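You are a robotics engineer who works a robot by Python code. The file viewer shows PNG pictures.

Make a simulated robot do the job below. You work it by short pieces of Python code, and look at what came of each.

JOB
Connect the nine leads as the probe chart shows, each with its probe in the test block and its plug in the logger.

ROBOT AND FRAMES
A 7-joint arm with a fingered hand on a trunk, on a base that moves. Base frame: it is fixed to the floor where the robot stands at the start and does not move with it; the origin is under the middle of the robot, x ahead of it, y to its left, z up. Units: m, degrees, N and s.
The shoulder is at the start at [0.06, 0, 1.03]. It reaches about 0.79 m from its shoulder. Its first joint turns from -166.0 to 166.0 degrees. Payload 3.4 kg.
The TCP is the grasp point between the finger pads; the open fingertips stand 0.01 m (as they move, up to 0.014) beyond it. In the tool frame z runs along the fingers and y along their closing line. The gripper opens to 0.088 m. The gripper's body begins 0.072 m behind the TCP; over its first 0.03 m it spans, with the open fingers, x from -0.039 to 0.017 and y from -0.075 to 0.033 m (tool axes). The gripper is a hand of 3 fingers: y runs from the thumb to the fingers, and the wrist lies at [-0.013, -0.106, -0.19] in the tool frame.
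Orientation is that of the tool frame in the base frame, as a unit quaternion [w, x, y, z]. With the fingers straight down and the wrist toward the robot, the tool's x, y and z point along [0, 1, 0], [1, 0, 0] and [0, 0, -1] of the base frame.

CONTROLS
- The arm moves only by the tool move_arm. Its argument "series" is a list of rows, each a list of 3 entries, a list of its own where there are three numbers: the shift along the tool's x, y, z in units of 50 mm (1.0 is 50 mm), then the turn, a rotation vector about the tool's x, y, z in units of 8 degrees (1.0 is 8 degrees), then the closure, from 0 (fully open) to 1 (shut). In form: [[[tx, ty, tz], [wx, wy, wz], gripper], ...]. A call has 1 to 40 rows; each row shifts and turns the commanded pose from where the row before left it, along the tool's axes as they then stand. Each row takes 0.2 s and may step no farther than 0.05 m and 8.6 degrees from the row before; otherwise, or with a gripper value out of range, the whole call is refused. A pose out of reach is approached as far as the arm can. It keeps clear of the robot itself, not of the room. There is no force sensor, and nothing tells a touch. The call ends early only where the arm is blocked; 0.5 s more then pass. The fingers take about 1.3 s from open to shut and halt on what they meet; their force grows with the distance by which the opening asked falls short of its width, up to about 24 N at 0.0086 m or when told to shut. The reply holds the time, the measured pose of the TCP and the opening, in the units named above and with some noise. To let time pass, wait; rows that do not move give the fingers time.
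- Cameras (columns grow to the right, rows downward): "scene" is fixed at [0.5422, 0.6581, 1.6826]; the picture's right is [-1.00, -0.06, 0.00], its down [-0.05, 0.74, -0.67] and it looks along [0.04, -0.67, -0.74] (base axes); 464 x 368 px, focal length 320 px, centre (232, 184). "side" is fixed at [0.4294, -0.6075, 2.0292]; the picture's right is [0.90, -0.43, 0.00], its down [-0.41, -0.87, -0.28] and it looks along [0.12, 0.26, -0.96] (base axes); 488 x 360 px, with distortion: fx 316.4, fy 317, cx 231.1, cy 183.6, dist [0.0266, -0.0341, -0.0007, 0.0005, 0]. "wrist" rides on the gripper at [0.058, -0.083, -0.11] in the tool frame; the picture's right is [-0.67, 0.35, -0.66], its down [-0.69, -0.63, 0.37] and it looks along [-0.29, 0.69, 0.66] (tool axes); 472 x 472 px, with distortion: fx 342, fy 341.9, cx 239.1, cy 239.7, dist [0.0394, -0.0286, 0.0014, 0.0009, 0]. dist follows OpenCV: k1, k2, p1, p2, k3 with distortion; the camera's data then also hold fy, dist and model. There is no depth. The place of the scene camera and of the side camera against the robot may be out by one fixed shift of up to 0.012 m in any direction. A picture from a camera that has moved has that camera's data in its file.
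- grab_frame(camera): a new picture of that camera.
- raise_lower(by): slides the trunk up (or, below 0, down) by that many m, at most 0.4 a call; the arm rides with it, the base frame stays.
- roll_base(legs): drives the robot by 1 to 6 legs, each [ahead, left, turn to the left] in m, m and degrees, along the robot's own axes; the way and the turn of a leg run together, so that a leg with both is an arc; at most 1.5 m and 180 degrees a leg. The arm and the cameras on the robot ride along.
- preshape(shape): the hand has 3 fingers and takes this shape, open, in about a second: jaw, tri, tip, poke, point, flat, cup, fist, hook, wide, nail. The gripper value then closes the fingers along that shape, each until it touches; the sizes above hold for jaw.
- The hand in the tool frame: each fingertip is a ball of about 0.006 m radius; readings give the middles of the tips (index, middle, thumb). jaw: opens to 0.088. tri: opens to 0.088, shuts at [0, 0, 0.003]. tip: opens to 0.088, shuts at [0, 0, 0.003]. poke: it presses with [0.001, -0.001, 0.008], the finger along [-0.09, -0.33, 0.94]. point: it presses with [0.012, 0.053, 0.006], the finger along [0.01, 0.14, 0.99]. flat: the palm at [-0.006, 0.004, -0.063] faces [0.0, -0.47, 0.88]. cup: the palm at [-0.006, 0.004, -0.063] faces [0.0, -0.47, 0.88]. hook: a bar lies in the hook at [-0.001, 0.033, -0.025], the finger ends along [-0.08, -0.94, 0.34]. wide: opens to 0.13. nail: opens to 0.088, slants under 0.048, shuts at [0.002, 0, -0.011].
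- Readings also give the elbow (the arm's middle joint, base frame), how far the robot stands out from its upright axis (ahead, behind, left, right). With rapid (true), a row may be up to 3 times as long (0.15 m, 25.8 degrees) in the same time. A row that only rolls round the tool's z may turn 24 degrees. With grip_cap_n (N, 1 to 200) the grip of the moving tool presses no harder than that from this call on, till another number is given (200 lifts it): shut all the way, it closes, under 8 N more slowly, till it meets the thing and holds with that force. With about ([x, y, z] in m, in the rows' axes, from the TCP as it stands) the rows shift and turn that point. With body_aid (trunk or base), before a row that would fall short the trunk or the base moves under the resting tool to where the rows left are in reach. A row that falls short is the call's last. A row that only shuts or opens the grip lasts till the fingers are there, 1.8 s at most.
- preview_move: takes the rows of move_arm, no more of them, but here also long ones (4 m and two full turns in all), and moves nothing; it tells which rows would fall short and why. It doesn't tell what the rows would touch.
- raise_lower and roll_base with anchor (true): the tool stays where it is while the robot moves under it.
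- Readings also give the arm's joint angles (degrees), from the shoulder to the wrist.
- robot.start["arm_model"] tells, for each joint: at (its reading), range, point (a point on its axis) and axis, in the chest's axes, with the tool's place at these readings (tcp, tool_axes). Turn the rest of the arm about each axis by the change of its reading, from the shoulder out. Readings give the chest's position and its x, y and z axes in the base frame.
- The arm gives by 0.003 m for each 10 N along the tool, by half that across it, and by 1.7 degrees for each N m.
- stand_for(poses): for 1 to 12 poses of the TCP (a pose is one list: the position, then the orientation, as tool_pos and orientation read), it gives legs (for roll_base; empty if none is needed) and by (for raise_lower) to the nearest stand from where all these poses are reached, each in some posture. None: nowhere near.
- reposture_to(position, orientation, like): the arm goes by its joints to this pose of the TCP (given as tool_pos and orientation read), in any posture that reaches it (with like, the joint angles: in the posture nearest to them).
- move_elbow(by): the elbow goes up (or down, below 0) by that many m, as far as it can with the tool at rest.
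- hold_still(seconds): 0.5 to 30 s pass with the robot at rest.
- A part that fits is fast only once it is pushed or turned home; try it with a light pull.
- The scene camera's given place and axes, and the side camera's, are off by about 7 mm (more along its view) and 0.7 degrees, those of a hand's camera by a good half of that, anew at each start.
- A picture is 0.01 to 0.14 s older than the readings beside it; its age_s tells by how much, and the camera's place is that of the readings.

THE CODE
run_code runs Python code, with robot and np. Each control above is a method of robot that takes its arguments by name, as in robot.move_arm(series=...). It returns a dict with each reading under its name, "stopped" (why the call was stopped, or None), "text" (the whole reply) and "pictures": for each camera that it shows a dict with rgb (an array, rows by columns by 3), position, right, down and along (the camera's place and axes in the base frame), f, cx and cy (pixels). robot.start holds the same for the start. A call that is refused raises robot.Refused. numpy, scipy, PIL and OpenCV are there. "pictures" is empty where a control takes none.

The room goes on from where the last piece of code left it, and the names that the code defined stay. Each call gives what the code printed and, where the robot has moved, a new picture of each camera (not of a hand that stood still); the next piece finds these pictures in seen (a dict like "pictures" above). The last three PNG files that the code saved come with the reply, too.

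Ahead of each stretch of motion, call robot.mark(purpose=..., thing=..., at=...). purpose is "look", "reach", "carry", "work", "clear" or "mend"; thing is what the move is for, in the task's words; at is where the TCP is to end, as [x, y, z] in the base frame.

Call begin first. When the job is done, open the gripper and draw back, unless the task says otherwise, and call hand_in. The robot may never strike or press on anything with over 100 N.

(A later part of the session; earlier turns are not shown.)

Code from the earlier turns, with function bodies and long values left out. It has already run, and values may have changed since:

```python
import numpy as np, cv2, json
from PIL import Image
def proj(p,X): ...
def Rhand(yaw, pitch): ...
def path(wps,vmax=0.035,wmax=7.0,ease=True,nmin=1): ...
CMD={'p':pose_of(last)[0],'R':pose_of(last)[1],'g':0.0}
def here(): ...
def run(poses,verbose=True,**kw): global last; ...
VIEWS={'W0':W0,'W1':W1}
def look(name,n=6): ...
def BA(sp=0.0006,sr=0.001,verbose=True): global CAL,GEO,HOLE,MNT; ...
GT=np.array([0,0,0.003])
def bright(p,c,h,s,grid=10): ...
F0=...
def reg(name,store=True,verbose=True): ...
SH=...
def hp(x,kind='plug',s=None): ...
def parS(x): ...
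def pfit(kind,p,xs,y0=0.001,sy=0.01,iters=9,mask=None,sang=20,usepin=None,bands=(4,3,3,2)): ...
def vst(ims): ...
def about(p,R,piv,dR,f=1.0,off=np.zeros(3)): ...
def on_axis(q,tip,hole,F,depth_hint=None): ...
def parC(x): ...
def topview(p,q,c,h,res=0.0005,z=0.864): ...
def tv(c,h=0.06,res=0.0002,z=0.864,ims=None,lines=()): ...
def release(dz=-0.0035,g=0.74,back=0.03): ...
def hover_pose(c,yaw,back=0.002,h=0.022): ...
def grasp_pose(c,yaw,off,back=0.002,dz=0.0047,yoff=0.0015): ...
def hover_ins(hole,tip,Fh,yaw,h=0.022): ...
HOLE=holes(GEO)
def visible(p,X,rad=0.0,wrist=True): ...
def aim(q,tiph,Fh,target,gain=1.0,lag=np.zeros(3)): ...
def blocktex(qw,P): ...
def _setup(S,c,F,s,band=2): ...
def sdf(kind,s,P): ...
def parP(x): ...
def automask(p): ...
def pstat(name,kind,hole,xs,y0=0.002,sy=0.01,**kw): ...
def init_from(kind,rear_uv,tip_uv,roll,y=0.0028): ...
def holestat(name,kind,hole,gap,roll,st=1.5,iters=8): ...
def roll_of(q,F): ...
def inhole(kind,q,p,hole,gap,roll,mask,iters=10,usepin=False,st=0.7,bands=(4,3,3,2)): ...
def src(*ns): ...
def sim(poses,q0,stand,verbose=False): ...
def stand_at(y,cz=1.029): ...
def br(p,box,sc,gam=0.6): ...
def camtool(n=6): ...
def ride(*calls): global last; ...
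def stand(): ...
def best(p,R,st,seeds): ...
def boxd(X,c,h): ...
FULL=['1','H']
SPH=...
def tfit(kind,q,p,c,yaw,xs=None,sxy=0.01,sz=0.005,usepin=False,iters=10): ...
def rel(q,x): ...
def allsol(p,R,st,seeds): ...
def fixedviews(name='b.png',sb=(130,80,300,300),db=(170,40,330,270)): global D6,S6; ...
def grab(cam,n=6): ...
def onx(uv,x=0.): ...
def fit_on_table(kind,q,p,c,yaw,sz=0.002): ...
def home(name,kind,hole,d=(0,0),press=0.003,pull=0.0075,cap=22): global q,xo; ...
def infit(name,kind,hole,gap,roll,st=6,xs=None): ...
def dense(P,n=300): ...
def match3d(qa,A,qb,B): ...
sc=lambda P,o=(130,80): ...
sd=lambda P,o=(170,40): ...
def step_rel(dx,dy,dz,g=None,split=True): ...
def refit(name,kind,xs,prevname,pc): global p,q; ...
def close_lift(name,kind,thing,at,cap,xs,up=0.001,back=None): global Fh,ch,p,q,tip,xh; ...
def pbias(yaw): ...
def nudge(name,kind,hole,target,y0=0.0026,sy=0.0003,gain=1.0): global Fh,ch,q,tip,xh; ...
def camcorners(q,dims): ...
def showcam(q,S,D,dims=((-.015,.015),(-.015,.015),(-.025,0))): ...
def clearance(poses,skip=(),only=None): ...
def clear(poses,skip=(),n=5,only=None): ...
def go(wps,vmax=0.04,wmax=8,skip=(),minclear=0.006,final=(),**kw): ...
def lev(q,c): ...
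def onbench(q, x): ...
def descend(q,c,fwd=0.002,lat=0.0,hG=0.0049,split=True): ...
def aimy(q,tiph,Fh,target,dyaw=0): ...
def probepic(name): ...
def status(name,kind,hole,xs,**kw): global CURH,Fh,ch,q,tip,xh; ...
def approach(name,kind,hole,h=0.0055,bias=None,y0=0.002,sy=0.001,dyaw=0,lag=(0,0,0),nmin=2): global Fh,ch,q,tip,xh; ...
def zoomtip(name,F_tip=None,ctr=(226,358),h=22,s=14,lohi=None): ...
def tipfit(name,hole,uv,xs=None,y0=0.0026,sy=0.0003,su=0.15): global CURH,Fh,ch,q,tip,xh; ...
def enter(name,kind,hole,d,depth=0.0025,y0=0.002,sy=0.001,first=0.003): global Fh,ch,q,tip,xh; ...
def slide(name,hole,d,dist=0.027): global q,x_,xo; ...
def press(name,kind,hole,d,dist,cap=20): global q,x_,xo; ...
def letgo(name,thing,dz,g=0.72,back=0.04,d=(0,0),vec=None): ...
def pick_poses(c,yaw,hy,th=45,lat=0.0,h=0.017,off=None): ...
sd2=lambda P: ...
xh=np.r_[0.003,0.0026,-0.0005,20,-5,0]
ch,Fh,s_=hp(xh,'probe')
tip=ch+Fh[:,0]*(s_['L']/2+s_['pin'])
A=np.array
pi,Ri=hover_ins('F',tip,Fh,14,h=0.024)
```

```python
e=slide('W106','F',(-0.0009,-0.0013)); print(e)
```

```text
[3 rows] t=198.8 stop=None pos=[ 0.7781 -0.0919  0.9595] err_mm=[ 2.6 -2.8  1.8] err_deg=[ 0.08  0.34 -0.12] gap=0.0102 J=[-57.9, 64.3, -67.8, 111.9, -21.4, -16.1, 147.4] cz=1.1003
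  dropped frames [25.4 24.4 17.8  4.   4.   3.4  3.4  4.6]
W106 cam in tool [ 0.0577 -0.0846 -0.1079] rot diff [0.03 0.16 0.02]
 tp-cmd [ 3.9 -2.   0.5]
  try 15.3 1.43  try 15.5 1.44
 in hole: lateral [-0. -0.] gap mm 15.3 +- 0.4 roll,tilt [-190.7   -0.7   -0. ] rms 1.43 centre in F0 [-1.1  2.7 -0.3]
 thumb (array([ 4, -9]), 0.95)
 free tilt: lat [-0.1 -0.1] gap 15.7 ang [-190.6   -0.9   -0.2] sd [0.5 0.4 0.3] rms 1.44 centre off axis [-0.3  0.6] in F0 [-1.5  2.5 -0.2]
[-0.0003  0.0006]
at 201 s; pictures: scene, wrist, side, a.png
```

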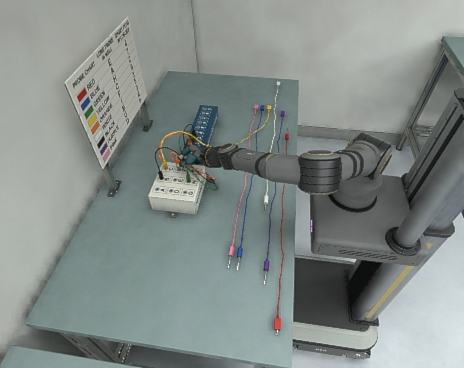

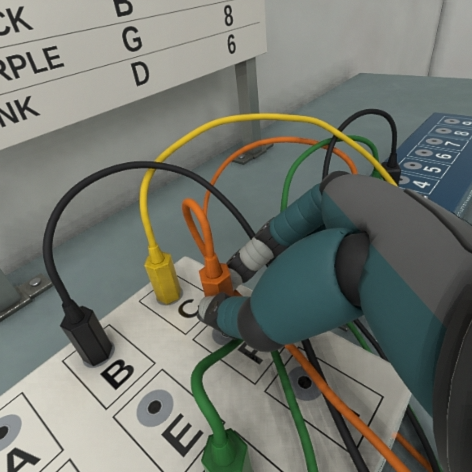

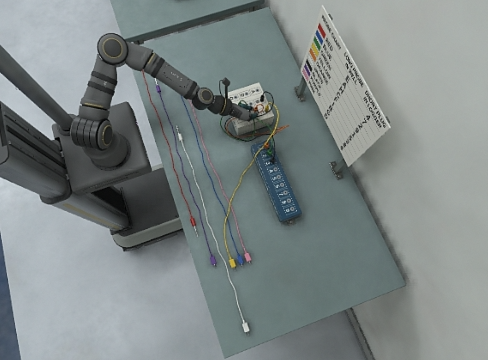

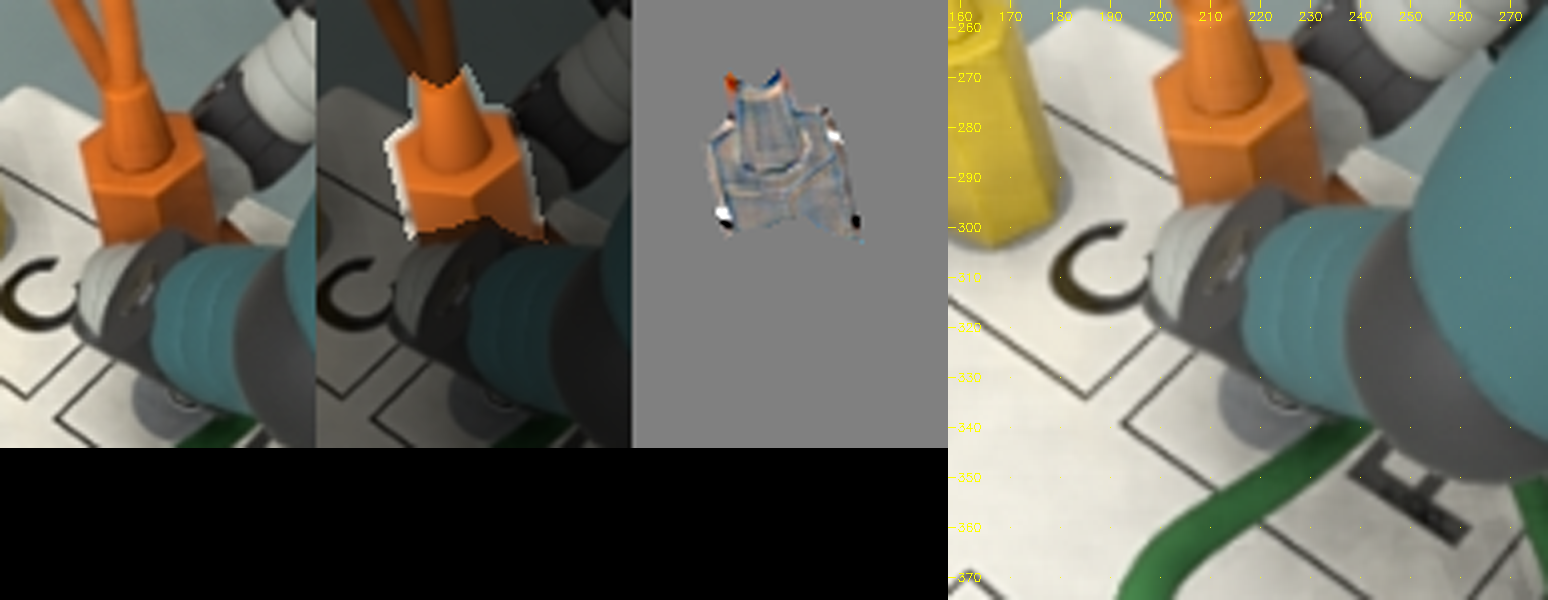

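```python
press('W107','probe','F',(0.0001,-0.0003),dist=0.0202)
```

```text
[3 rows] t=204.2 stop=None pos=[ 0.7767 -0.091   0.9392] err_mm=[ 1.1 -1.6  1.7] err_deg=[ 0.21  0.09 -0.32] gap=0.0068 J=[-57.6, 68.7, -66.9, 111.3, -17.3, -17.6, 147.6] cz=1.1002
W107 cam in tool [ 0.0575 -0.0821 -0.1081] rot diff [ 0.17  0.16 -0.04]
 tp-cmd [ 2.9 -2.4  1.9]
  try 3.0 2.05  try 6.1 1.72
 in hole: lateral [-0.   0.1] gap mm 6.1 +- 0.3 roll,tilt [-192.3   -0.7   -0.6] rms 1.72 centre in F0 [-10.4   2.5  -2.3]
 thumb (array([  4, -12]), 0.95)
 free tilt: lat [0.  0.1] gap 6.0 ang [-192.2    0.3    0.4] sd [0.5 0.4 0.4] rms 1.46 centre off axis [ 0.3 -0.2] in F0 [-10.3   3.2  -2.7]
at 204 s; pictures: scene, wrist, side, a.png
```

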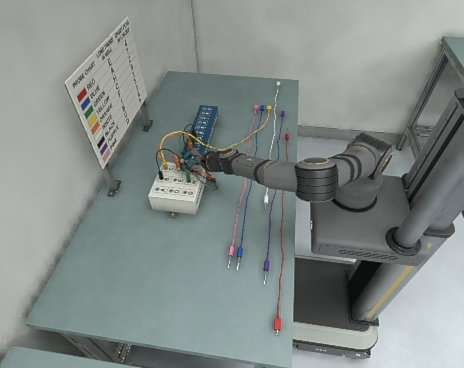

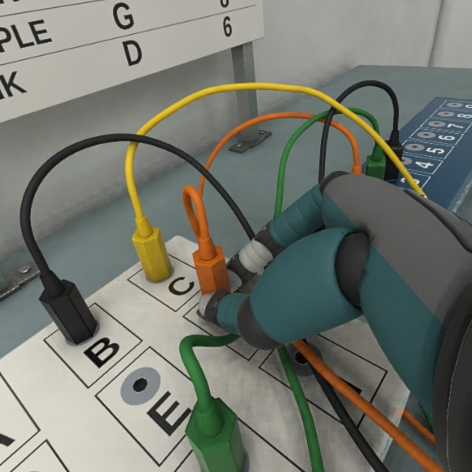

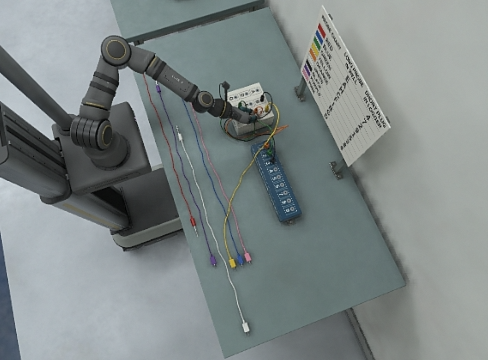

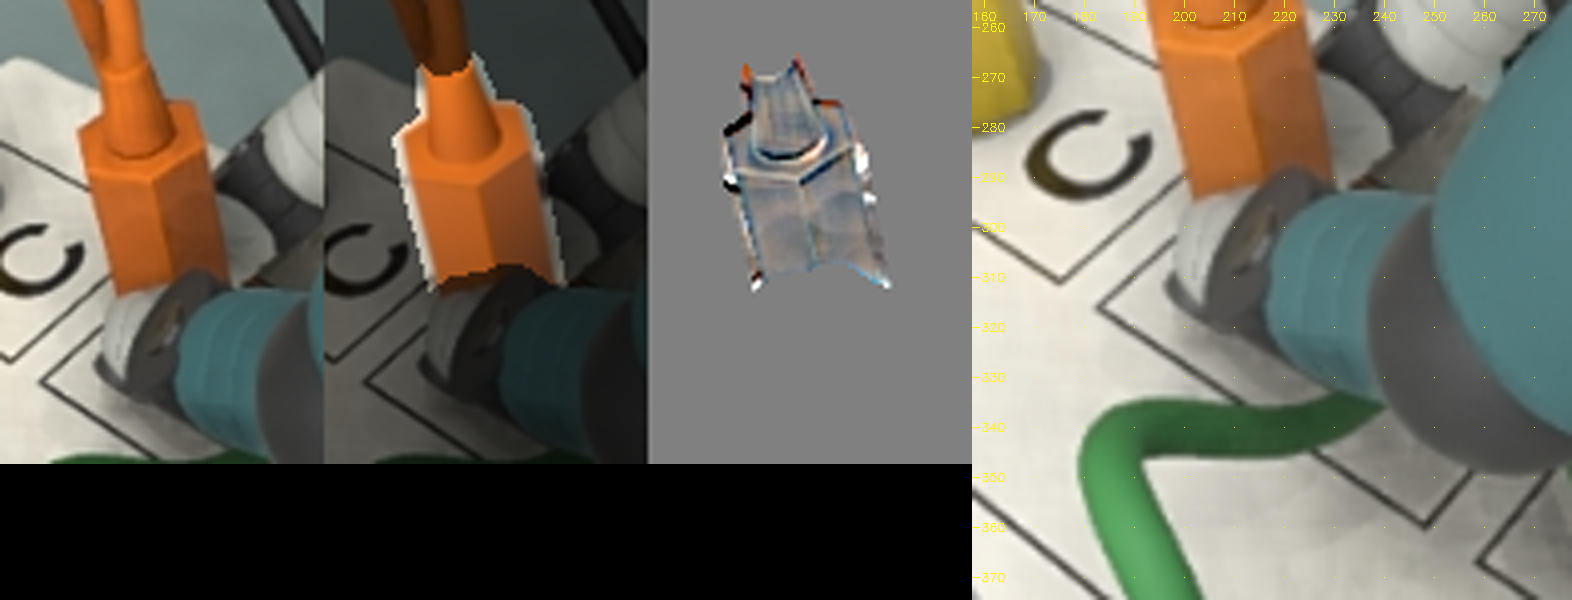

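```python
p=look('W107b',12)
ims=[bright(VIEWS[n],(235,285),95,4) for n in ('W105','W106','W107b')]
h=max(len(i) for i in ims); print([i.shape for i in ims])
Image.fromarray(np.hstack(ims[1:])).save('a.png')
fixedviews('b.png',sb=(150,120,230,220),db=(215,75,295,175))
print(SH, GT, F0)
```

```text
W107b cam in tool [ 0.0575 -0.0821 -0.1081] rot diff [ 0.17  0.16 -0.04]
[(760, 760, 3), (760, 760, 3), (760, 760, 3)]
{'plug': {'L': np.float64(0.028104807837703246), 'W': np.float64(0.01700862303820922), 'H': np.float64(0.013065338520262443), 'rho': np.float64(0.0024254936431273256), 'r0': np.float64(0.0038609536207341536), 'r1': np.float64(0.0023905360823042883), 'Lr': np.float64(0.010135460289054701), 'pin': 0.014, 'pr': 0.002}, 'probe': {'L': 0.0279, 'r': 0.00748, 'rho': 0.0003, 'r0': 0.00395, 'r1': 0.0024, 'Lr': 0.0102, 'pin': 0.04, 'pr': 0.0025}} [0.    0.    0.003] [[-0.7071  0.     -0.7071]
 [ 0.      1.      0.    ]
 [ 0.7071  0.     -0.7071]]
at 204 s; pictures: a.png, b.png
```

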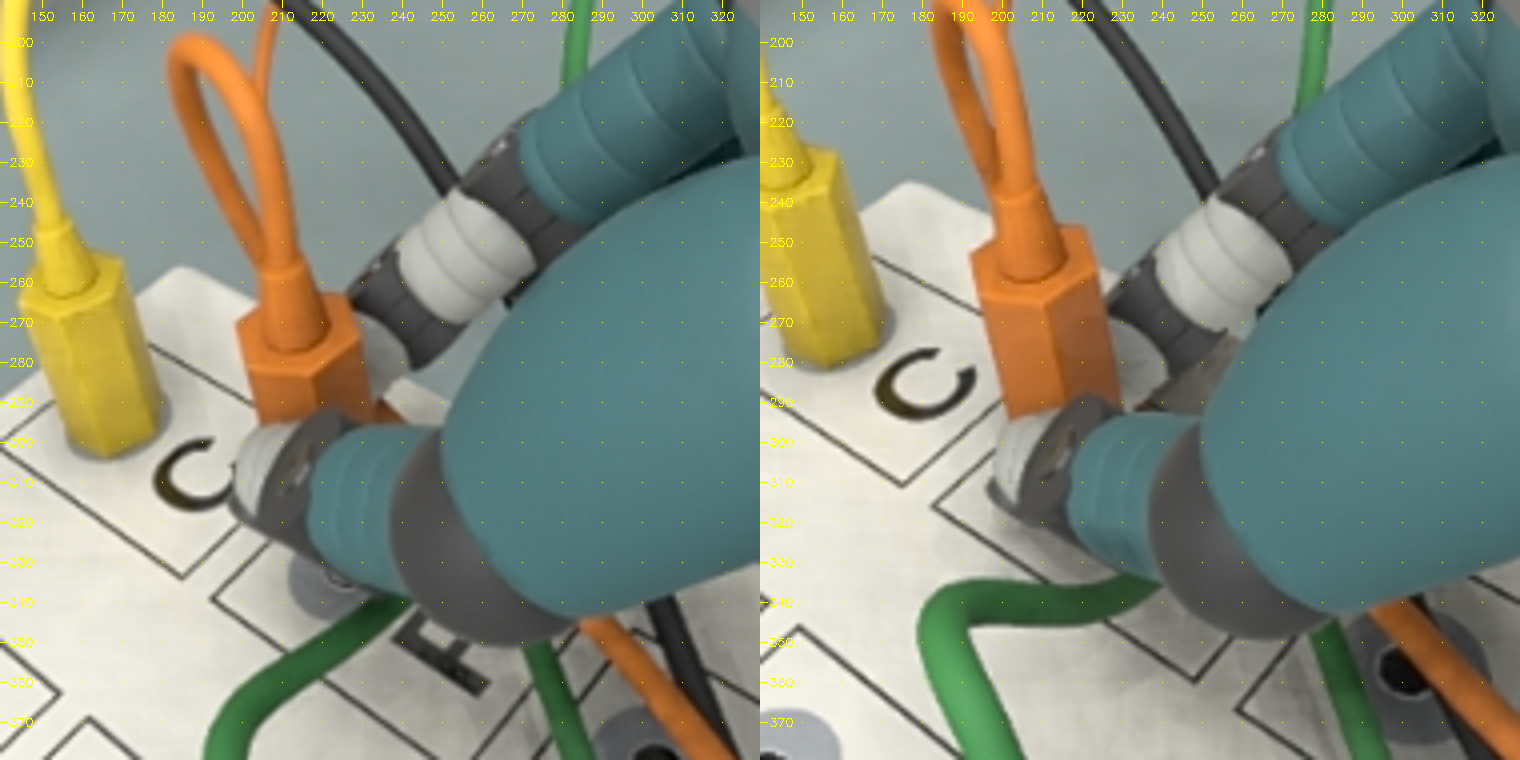

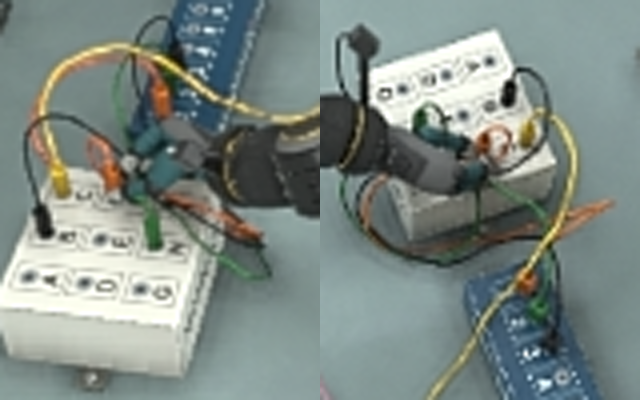

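```python
p0,R0,_=here(); p1=p0+[0,0,0.005]; pb=p1+[0,0,0.012]-R0[:,2]*0.028
robot.mark(purpose='mend',thing='orange probe stands 6 mm proud in F',at=list(pb))
run([(p1,R0,1),(p1,R0,0.72)]+path([(p1,R0,0.72),(pb,R0,0.72)],vmax=0.02))
p=look('W108',12); q=reg('W108'); x_,c_,F_=infit('W108','probe','F',0.006,-192,st=2)
u=proj(q,HOLE['F']+[0,0,0.012])[0]; Image.fromarray(bright(p,u,75,7)).save('a.png')
```

```text
[5 rows] t=206.4 stop=None pos=[ 0.7569 -0.0947  0.9711] err_mm=[ 2.9 -0.7 -0.6] err_deg=[ 0.13  0.34 -0.22] gap=0.0265 J=[-61.1, 60.9, -70.2, 117.9, -20.8, -18.1, 144.4] cz=1.1002
W108 cam in tool [ 0.058  -0.0821 -0.1101] rot diff [ 0.06 -0.01  0.17]
W108 reg 19 feats {} d [-0.1  0.4  0.1] [-0.02  0.02  0.07] sd [0.1 0.1 0.1] tp-cmd [ 3.1 -1.3 -0.3]
 free tilt: lat [-0.2  0.1] gap 7.0 ang [-191.8   -0.6   -0.3] sd [0.7 0.4 0.5] rms 1.87 centre off axis [-0.5  0.6] in F0 [ 23.    2.8 -19.8]
at 206 s; pictures: scene, wrist, side, a.png
```

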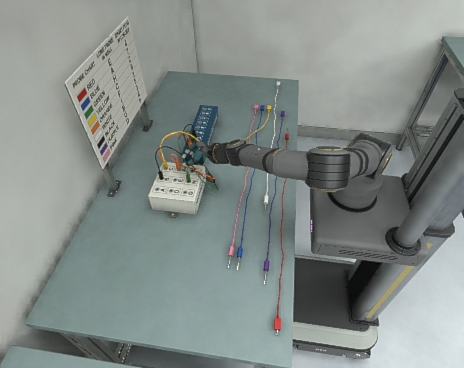

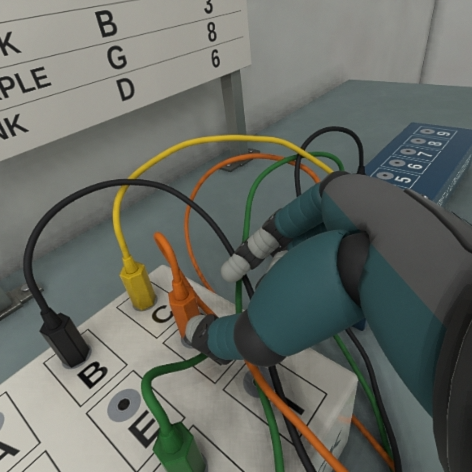

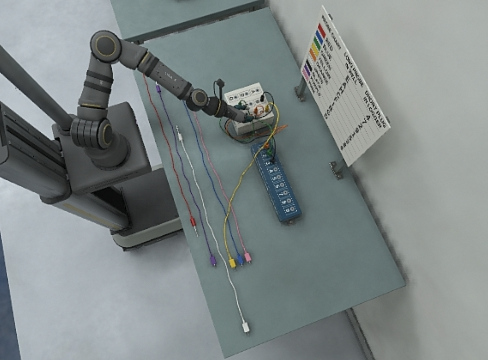

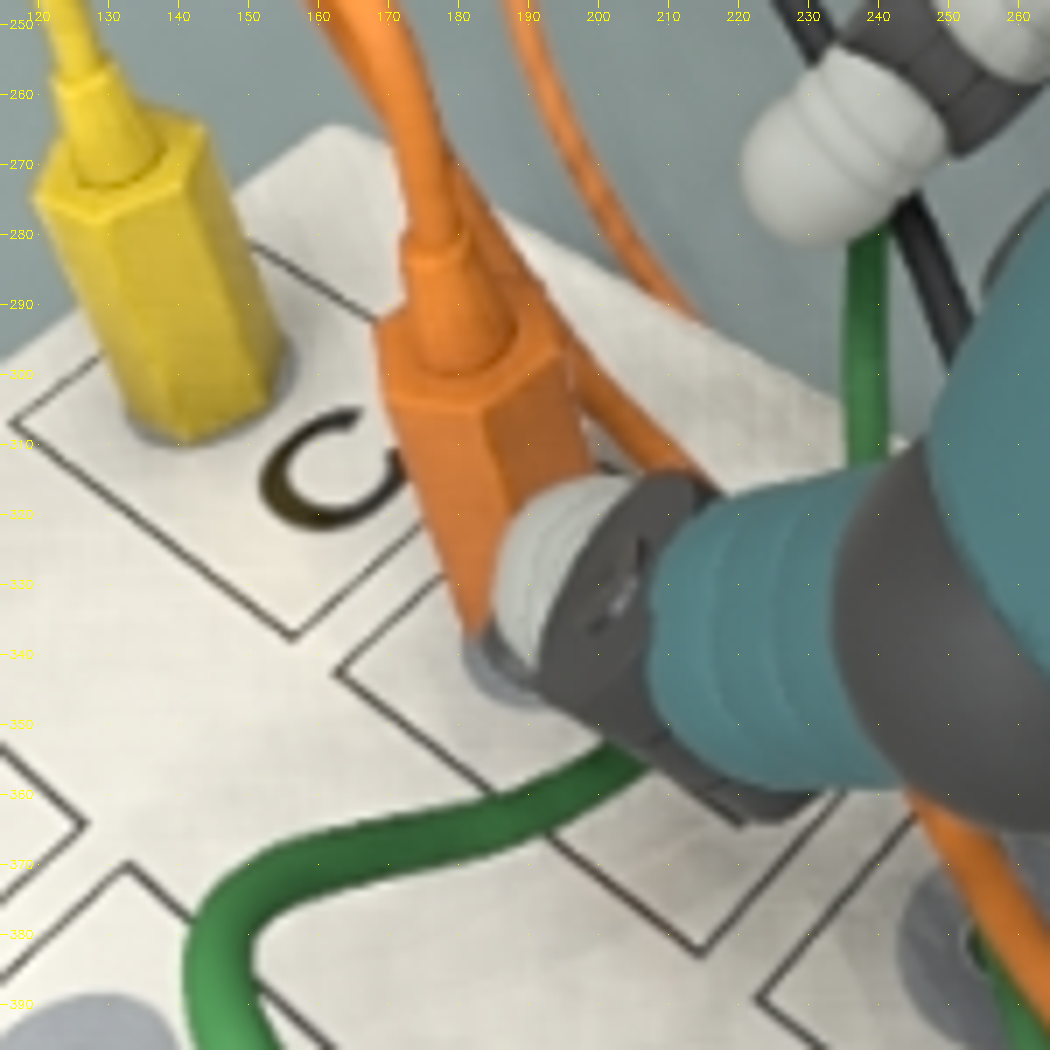

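```python
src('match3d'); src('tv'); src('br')
S6=grab('scene',12); D6=grab('side',12)
a=br(S6,(155,135,215,195),14,1); b=br(D6,(228,88,288,148),14,1); Image.fromarray(np.hstack([a,b])).save('b.png')
```

```text
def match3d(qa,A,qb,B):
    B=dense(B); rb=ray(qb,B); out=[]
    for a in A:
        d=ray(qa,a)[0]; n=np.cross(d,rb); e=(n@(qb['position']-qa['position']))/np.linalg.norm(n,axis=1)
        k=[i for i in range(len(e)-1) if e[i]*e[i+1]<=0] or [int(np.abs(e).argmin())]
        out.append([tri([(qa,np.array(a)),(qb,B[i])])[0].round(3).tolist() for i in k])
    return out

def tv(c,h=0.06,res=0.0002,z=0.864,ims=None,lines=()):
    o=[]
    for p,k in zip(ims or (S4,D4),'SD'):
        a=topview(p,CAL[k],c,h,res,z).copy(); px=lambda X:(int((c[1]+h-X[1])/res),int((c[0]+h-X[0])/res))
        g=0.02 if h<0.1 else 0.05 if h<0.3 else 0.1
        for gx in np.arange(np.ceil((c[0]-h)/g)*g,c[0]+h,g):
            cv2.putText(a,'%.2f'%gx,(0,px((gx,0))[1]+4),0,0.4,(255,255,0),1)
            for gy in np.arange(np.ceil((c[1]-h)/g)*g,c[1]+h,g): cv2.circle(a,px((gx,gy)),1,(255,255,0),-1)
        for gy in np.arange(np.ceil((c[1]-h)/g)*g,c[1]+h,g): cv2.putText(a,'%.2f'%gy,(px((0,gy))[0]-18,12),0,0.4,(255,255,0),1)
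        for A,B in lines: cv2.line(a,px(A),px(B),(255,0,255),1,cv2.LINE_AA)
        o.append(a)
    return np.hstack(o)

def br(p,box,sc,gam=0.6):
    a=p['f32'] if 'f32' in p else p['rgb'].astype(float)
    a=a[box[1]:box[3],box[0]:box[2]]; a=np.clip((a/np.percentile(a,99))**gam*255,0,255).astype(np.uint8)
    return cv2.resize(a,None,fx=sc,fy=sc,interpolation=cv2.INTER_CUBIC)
at 206 s; pictures: b.png
```

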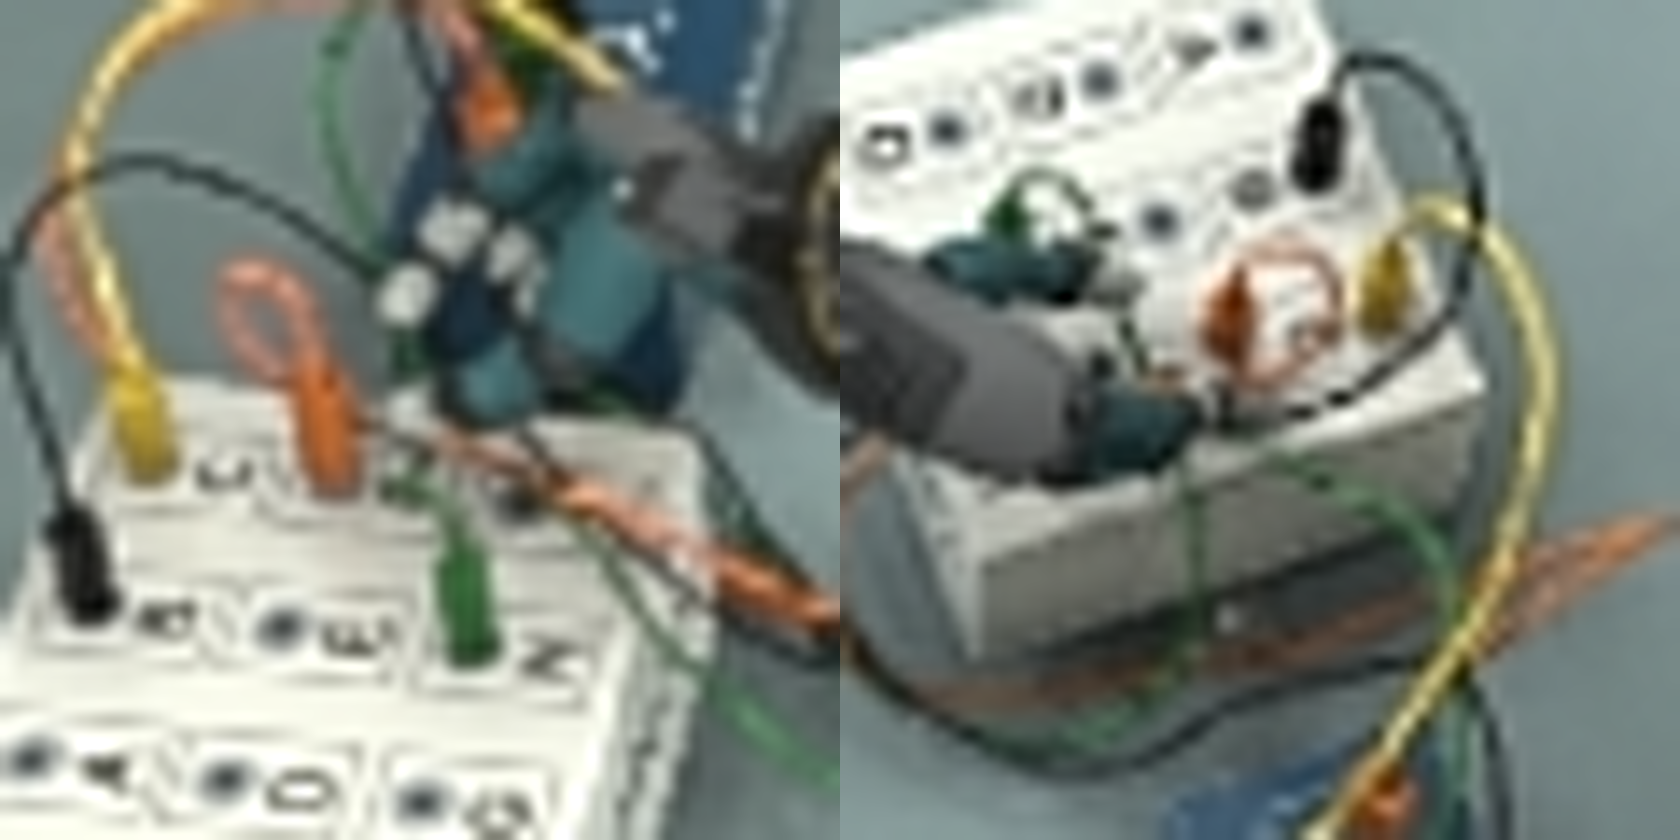

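```python
Wp=[(162,252),(170,265),(183,277),(192,289),(200,301),(212,314),(246,360),(258,380)]
Sp=np.array([(225,285),(235,320),(255,350),(290,380),(360,420),(450,455),(580,495),(700,560)])/14+[155,135]-0.5
Dp=(np.array([(1335,290),(1322,345),(1280,385),(1245,382),(1215,378),(1170,380),(1100,385)])-[840,0])/14+[228,88]-0.5
for nm,k,P_ in (('scene','S',Sp),('side','D',Dp)):
    print(nm,[ [((np.array(t)-HOLE['F'])*1000).round(0).tolist() for t in o] for o in match3d(q,Wp,CAL[k],P_)])
print(proj(CAL['S'],HOLE['F']+[0,0,0.02]),(np.array([330,440])/14+[155,135]-0.5),proj(CAL['D'],HOLE['F']+[0,0,0.02]),np.array([1228-840,325])/14+[228,88]-0.5)
```

```text
scene [[[21.0, -11.0, 46.0]], [[19.0, -12.0, 37.0]], [[17.0, -17.0, 25.0]], [[11.0, -16.0, 19.0]], [[3.0, -13.0, 16.0]], [[-6.0, -12.0, 11.0]], [[-39.0, 3.0, 12.0]], [[-50.0, 10.0, 15.0]]]
side [[[24.0, -13.0, 44.0]], [[23.0, -15.0, 33.0]], [[18.0, -18.0, 23.0]], [[14.0, -18.0, 15.0]], [[6.0, -16.0, 11.0]], [[-9.0, -9.0, 16.0]], [[-37.0, 3.0, 13.0]], [[-40.0, 6.0, 6.0]]]
[[177.718  164.9046]] [178.0714 165.9286] [[255.2904 111.2468]] [255.2143 110.7143]
at 206 s; pictures: none, as the robot has not moved
```

```python
p0,R0,g=here(); F=R0@F0
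G=q['tp']+q['tR']@GT
tgt=HOLE['F']+[0,0,0.026]-q['tR'][:,1]*0.0026+np.r_[F[:2,2],0]*0.0
d=tgt-G; print(d*1000)
robot.mark(purpose='mend',thing='press the orange probe home in F',at=list(p0+d+[0,0,-0.012]))
run([(p0+d*0.6+[0,0,0.001],R0,0.72),(p0+d,R0,0.74)])
p=look('W109',8); q=reg('W109'); x_,c_,F_=infit('W109','probe','F',0.007,-192,st=1.5)
Image.fromarray(bright(p,(218,300),70,6)).save('a.png')
```

```text
[ 22.5392   3.8138 -15.3586]
[2 rows] t=207.4 stop=None pos=[ 0.7796 -0.0914  0.9552] err_mm=[ 3.1 -1.2 -1.1] err_deg=[ 0.13  0.34 -0.22] gap=0.0228 J=[-57.4, 64.2, -67.0, 111.6, -18.9, -15.9, 144.8] cz=1.0993
W109 cam in tool [ 0.0589 -0.0834 -0.1105] rot diff [ 0.16 -0.04  0.11]
W109 reg 17 feats {} d [ 0.1 -0.1 -0.5] [ 0.05  0.07 -0.02] sd [0.1 0.  0.1] tp-cmd [ 3.6 -1.  -0.3]
 free tilt: lat [-0.1  0. ] gap 5.6 ang [-191.1   -0.1    0.6] sd [0.7 0.4 0.4] rms 1.59 centre off axis [0.3 0.1] in F0 [6.3 2.5 1. ]
at 207 s; pictures: scene, wrist, side, a.png
```

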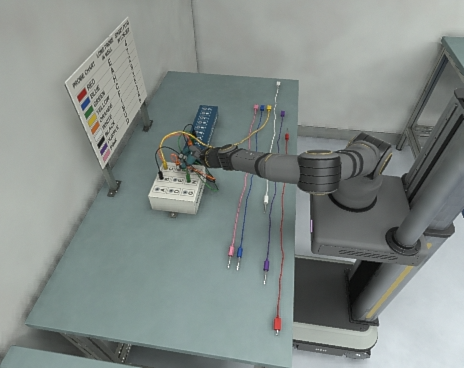

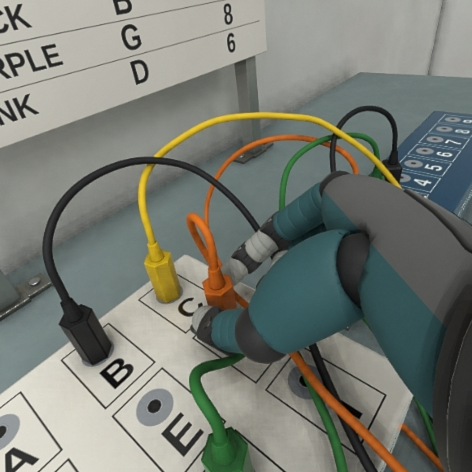

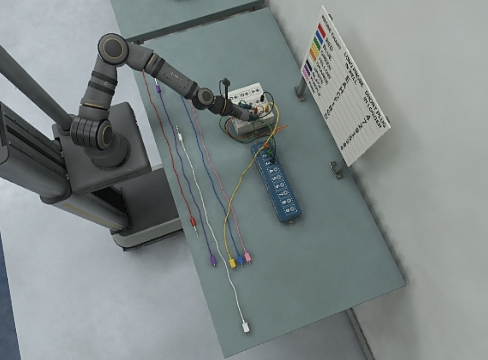

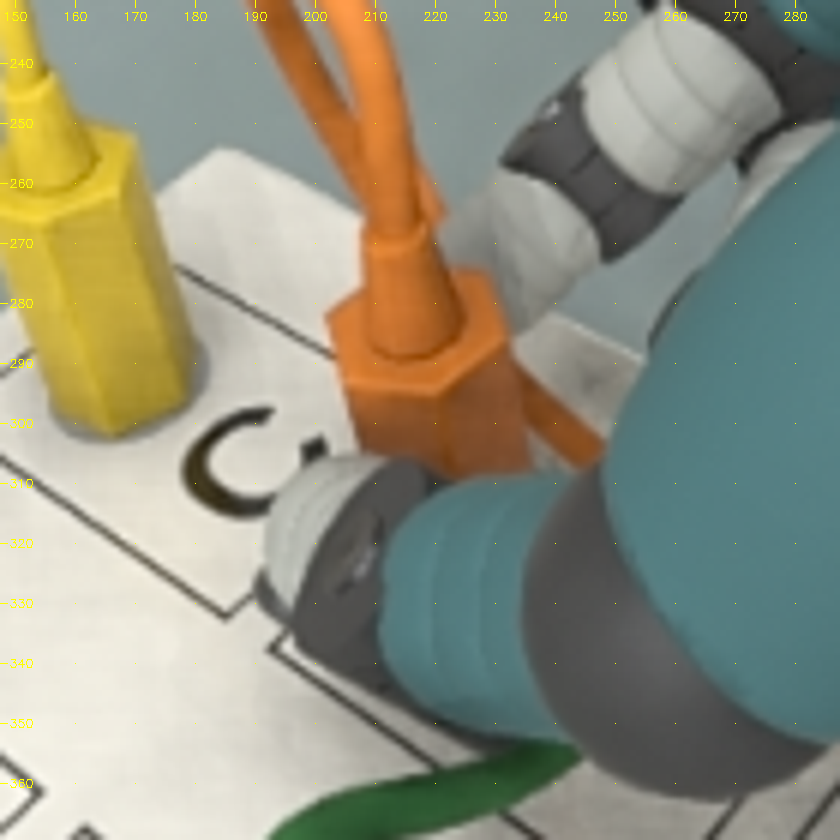

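```python
p0,R0,g=here()
run([(p0,R0,1)],grip_cap_n=24)
xo=np.array([0,0,0.0056,-191,0,0.]); press('W110','probe','F',(0.0,0.0),dist=0.0108,cap=24)
```

```text
[1 rows] t=209.0 stop=None pos=[ 0.7796 -0.0912  0.9552] err_mm=[ 3.1 -1.  -1.1] err_deg=[ 0.13  0.34 -0.22] gap=0.0093 J=[-57.4, 64.2, -67.0, 111.6, -18.9, -16.0, 144.8] cz=1.0993
[2 rows] t=209.9 stop=None pos=[ 0.7798 -0.0911  0.948 ] err_mm=[ 3.3 -0.9  2.5] err_deg=[ 0.08 -0.08 -0.26] gap=0.0086 J=[-57.1, 66.1, -66.6, 111.2, -17.1, -16.7, 144.9] cz=1.0997
W110 cam in tool [ 0.0598 -0.0827 -0.1098] rot diff [-0.01 -0.04  0.  ]
 tp-cmd [ 3.7 -1.3  3.3]
  try 0.2 1.73  try 0.2 1.75
 in hole: lateral [ 0. -0.] gap mm 0.2 +- 0.3 roll,tilt [-195.6    0.4    0.6] rms 1.73 centre in F0 [4.5 2.4 1. ]
 thumb (array([ 1, -8]), 0.94)
 free tilt: lat [0. 0.] gap -0.7 ang [-195.4    1.3    1.5] sd [0.7 0.5 0.4] rms 1.74 centre off axis [ 0.9 -0.7] in F0 [5.6 3.2 0.6]
at 210 s; pictures: scene, wrist, side, a.png
```

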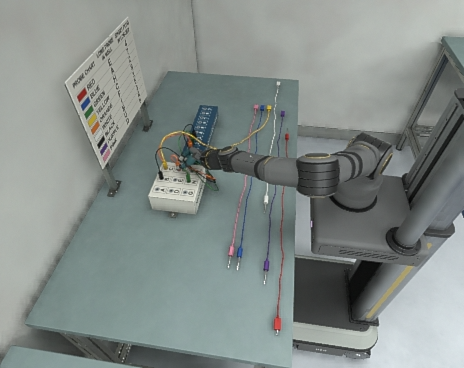

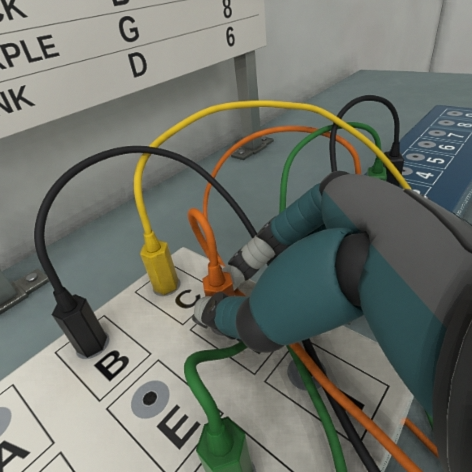

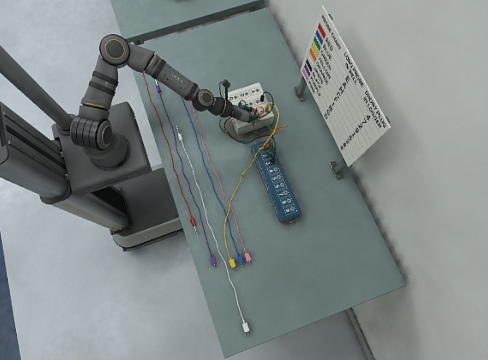

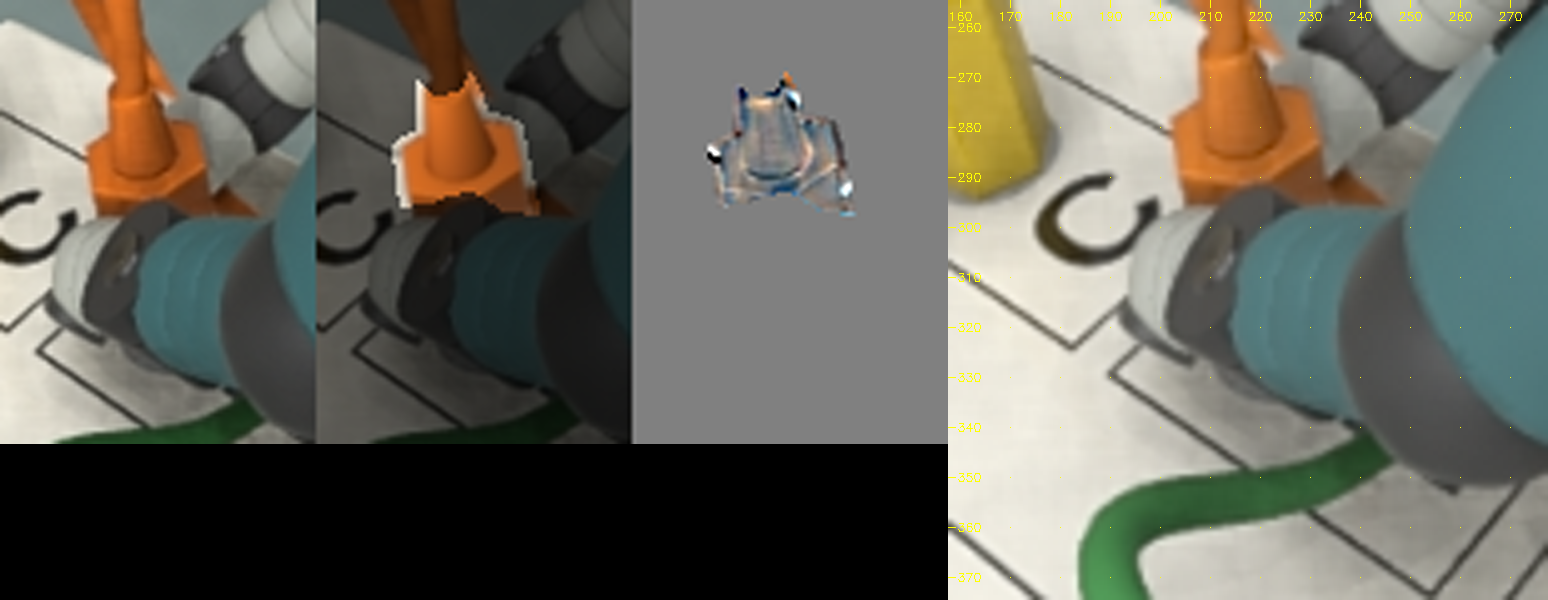

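```python
q=letgo('W111','orange probe',0.005,g=0.74,vec=(-0.034,-0.006,0.05)); FULL.append('F')
x_,c_,F_=infit('W111','probe','F',0.0,-195,st=1.5)
u=proj(q,HOLE['F']+[0,0,0.012])[0]; Image.fromarray(bright(VIEWS['W111'],u,90,6)).save('a.png')
fixedviews('b.png',sb=(130,70,310,350),db=(120,50,330,345))
```

```text
[6 rows] t=212.2 stop=None pos=[ 0.7462 -0.0962  1.0009] err_mm=[ 3.7 -0.   0.4] err_deg=[ 0.03  0.33 -0.27] gap=0.0236 J=[-63.6, 53.8, -73.4, 120.5, -24.8, -16.1, 142.1] cz=1.0998
W111 cam in tool [ 0.0581 -0.0829 -0.1095] rot diff [ 0.03 -0.14  0.06]
W111 reg 19 feats {} d [ 0.3 -0.9 -0.1] [ 0.02  0.07 -0.03] sd [0.1 0.1 0.2] tp-cmd [ 4.8 -0.8  0.2]
 free tilt: lat [-0.3  0.3] gap -0.5 ang [-196.1    0.8    1.3] sd [0.8 0.3 0.5] rms 1.59 centre off axis [ 0.5 -0.2] in F0 [ 60.9   3.  -25.9]
at 212 s; pictures: scene, wrist, side, a.png, b.png
```

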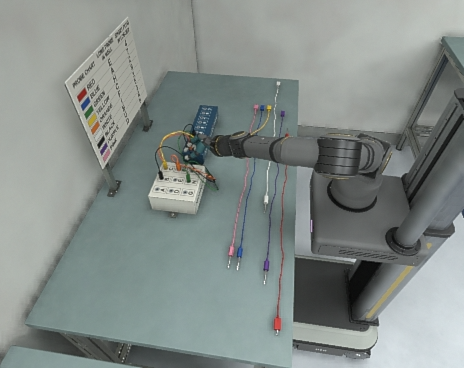

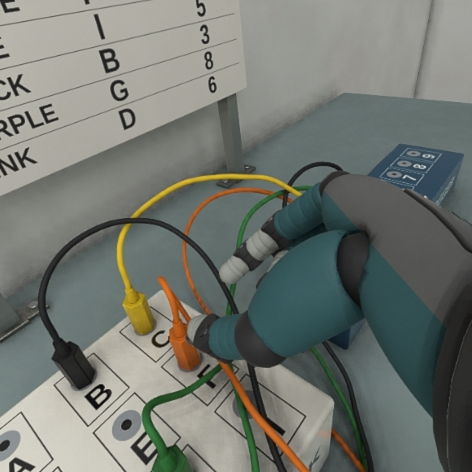

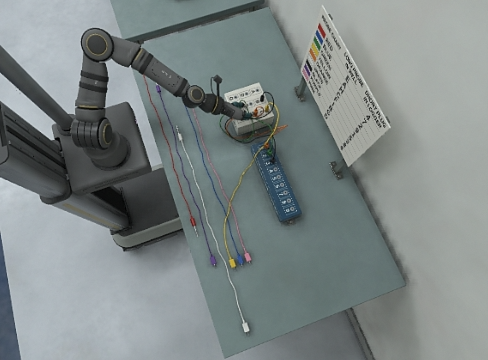

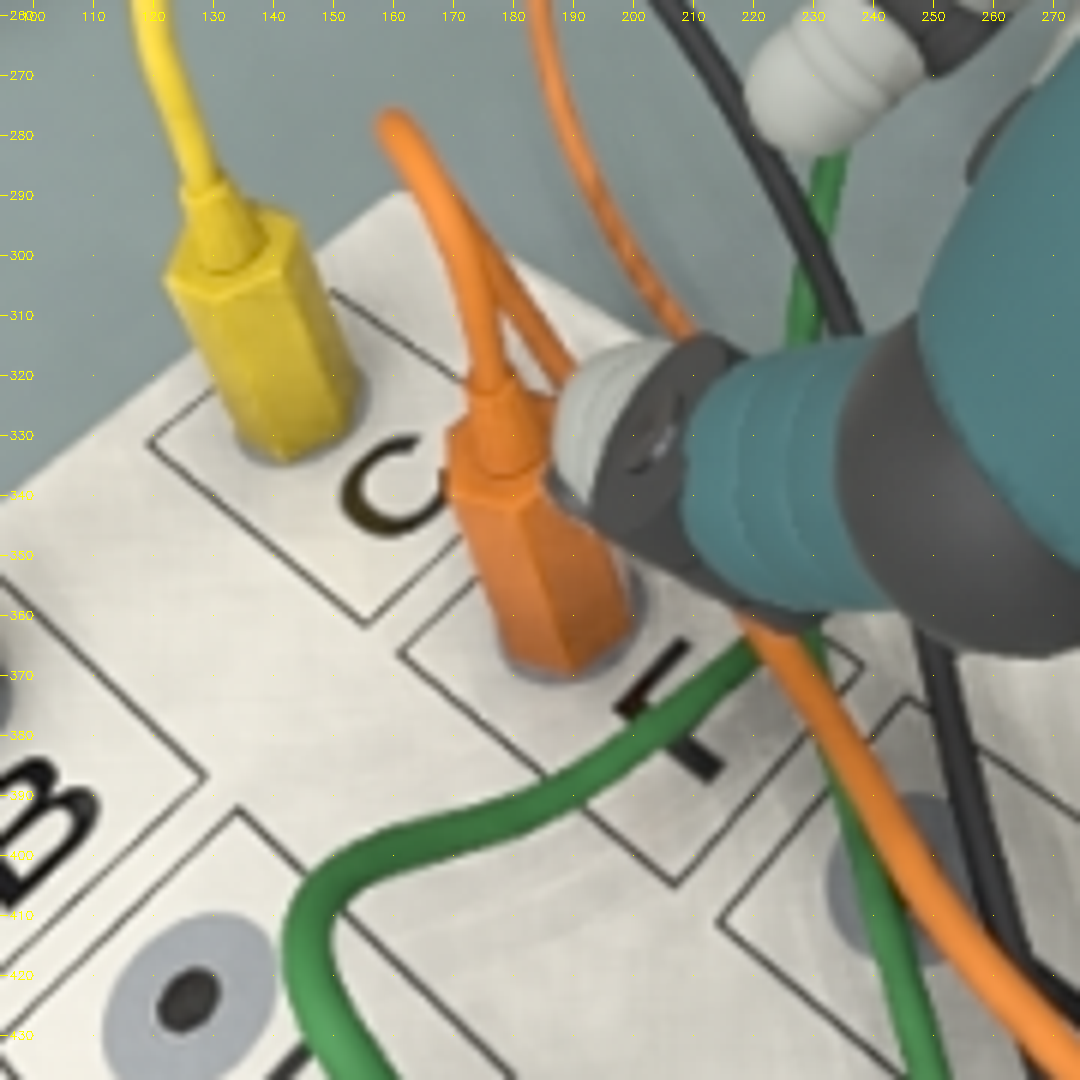

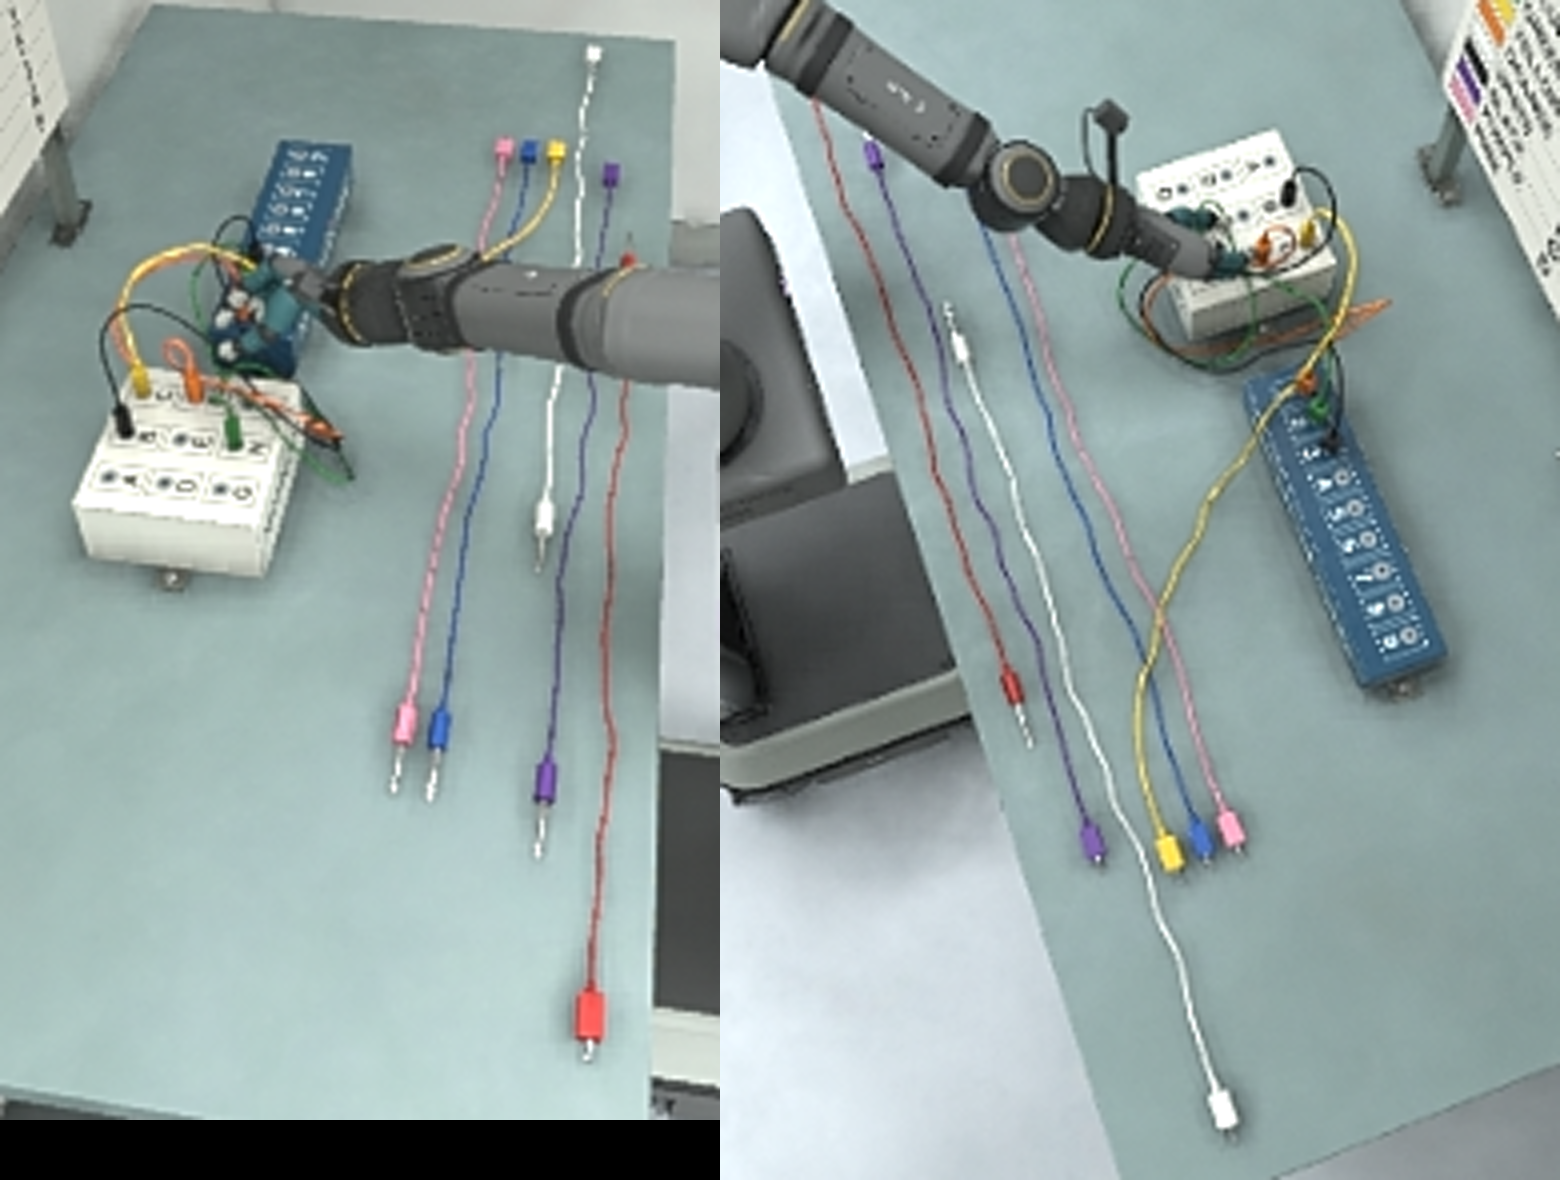

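```python
xg=[0.003,0.0026,-0.0005,20,-5,0]; cg,Fg,s_=hp(np.array(xg),'probe'); tipg=cg+Fg[:,0]*(s_['L']/2+s_['pin'])
F_save=list(FULL)
for hole,extra in (('E',[]),('E',['I']),('I',[]),('I',['E'])):
    FULL[:]=F_save+extra; print(hole,extra)
    for yw in (-30,-15,0,7,14,22,30,40):
        pi,Ri=hover_ins(hole,tipg,Fg,yw,h=0.024); o=clearance([(pi+[0,0,-0.03],Ri,1),(pi+[0,0,-0.066],Ri,1)],only=[k for k in SPH if k!='tcp'])
        print('  ',yw,[(int(a*1000),b,c) for a,b,c,d in o[:3]])
FULL[:]=F_save
```

```text
E []
   -30 [(-6, 'mid', 'H'), (-1, 'mid2', 'H'), (4, 'index', 'H')]
   -15 [(-4, 'mid', 'H'), (-4, 'mid2', 'H'), (12, 'index', 'H')]
   0 [(-4, 'mid2', 'H'), (4, 'mid', 'H'), (14, 'palm2', 'H')]
   7 [(-3, 'mid2', 'H'), (9, 'mid', 'H'), (11, 'thumb', 'H')]
   14 [(-1, 'mid2', 'H'), (7, 'thumb', 'H'), (7, 'index', 'F')]
   22 [(2, 'mid2', 'H'), (3, 'index', 'F'), (3, 'thumb', 'H')]
   30 [(1, 'index', 'F'), (1, 'thumb', 'H'), (2, 'thumb2', 'H')]
   40 [(-1, 'thumb2', 'H'), (-1, 'mid', 'F'), (1, 'index', 'F')]
E ['I']
   -30 [(-6, 'mid', 'H'), (-1, 'mid2', 'H'), (4, 'index', 'H')]
   -15 [(-4, 'mid', 'H'), (-4, 'mid2', 'H'), (9, 'index', 'I')]
   0 [(-4, 'mid2', 'H'), (2, 'mid', 'I'), (4, 'mid', 'H')]
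   7 [(-3, 'mid2', 'H'), (0, 'mid', 'I'), (9, 'mid', 'H')]
   14 [(-2, 'mid', 'I'), (-1, 'mid2', 'H'), (7, 'thumb', 'H')]
   22 [(-2, 'mid', 'I'), (2, 'mid2', 'H'), (3, 'index', 'F')]
   30 [(0, 'mid', 'I'), (1, 'index', 'F'), (1, 'thumb', 'H')]
   40 [(-1, 'thumb2', 'H'), (-1, 'mid', 'F'), (1, 'index', 'F')]
I []
   -30 [(1, 'thumb2', 'H'), (6, 'thumb', 'H'), (18, 'thumb2', 'block')]
   -15 [(6, 'thumb2', 'H'), (15, 'thumb', 'H'), (18, 'thumb2', 'block')]
   0 [(14, 'thumb2', 'H'), (18, 'thumb2', 'block'), (23, 'mid', 'block')]
   7 [(17, 'thumb2', 'H'), (18, 'thumb2', 'block'), (22, 'mid', 'block')]
   14 [(18, 'thumb2', 'block'), (21, 'thumb2', 'H'), (22, 'mid', 'block')]
   22 [(18, 'thumb2', 'block'), (23, 'mid', 'block'), (24, 'mid2', 'block')]
   30 [(18, 'thumb2', 'block'), (23, 'mid', 'block'), (24, 'mid2', 'block')]
   40 [(18, 'thumb2', 'block'), (24, 'mid', 'block'), (24, 'mid2', 'block')]
I ['E']
   -30 [(1, 'thumb2', 'H'), (6, 'thumb', 'H'), (18, 'thumb2', 'block')]
   -15 [(6, 'thumb2', 'H'), (15, 'thumb', 'H'), (18, 'thumb2', 'block')]
   0 [(14, 'thumb2', 'H'), (18, 'thumb2', 'block'), (23, 'mid', 'block')]
   7 [(17, 'thumb2', 'H'), (18, 'thumb2', 'block'), (22, 'mid', 'block')]
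   14 [(18, 'thumb2', 'block'), (21, 'thumb2', 'H'), (22, 'mid', 'block')]
   22 [(18, 'thumb2', 'block'), (23, 'mid', 'block'), (24, 'mid2', 'block')]
   30 [(18, 'thumb2', 'block'), (23, 'mid', 'block'), (24, 'mid2', 'block')]
   40 [(18, 'thumb2', 'block'), (24, 'mid', 'block'), (24, 'mid2', 'block')]
at 212 s; pictures: none, as the robot has not moved
```

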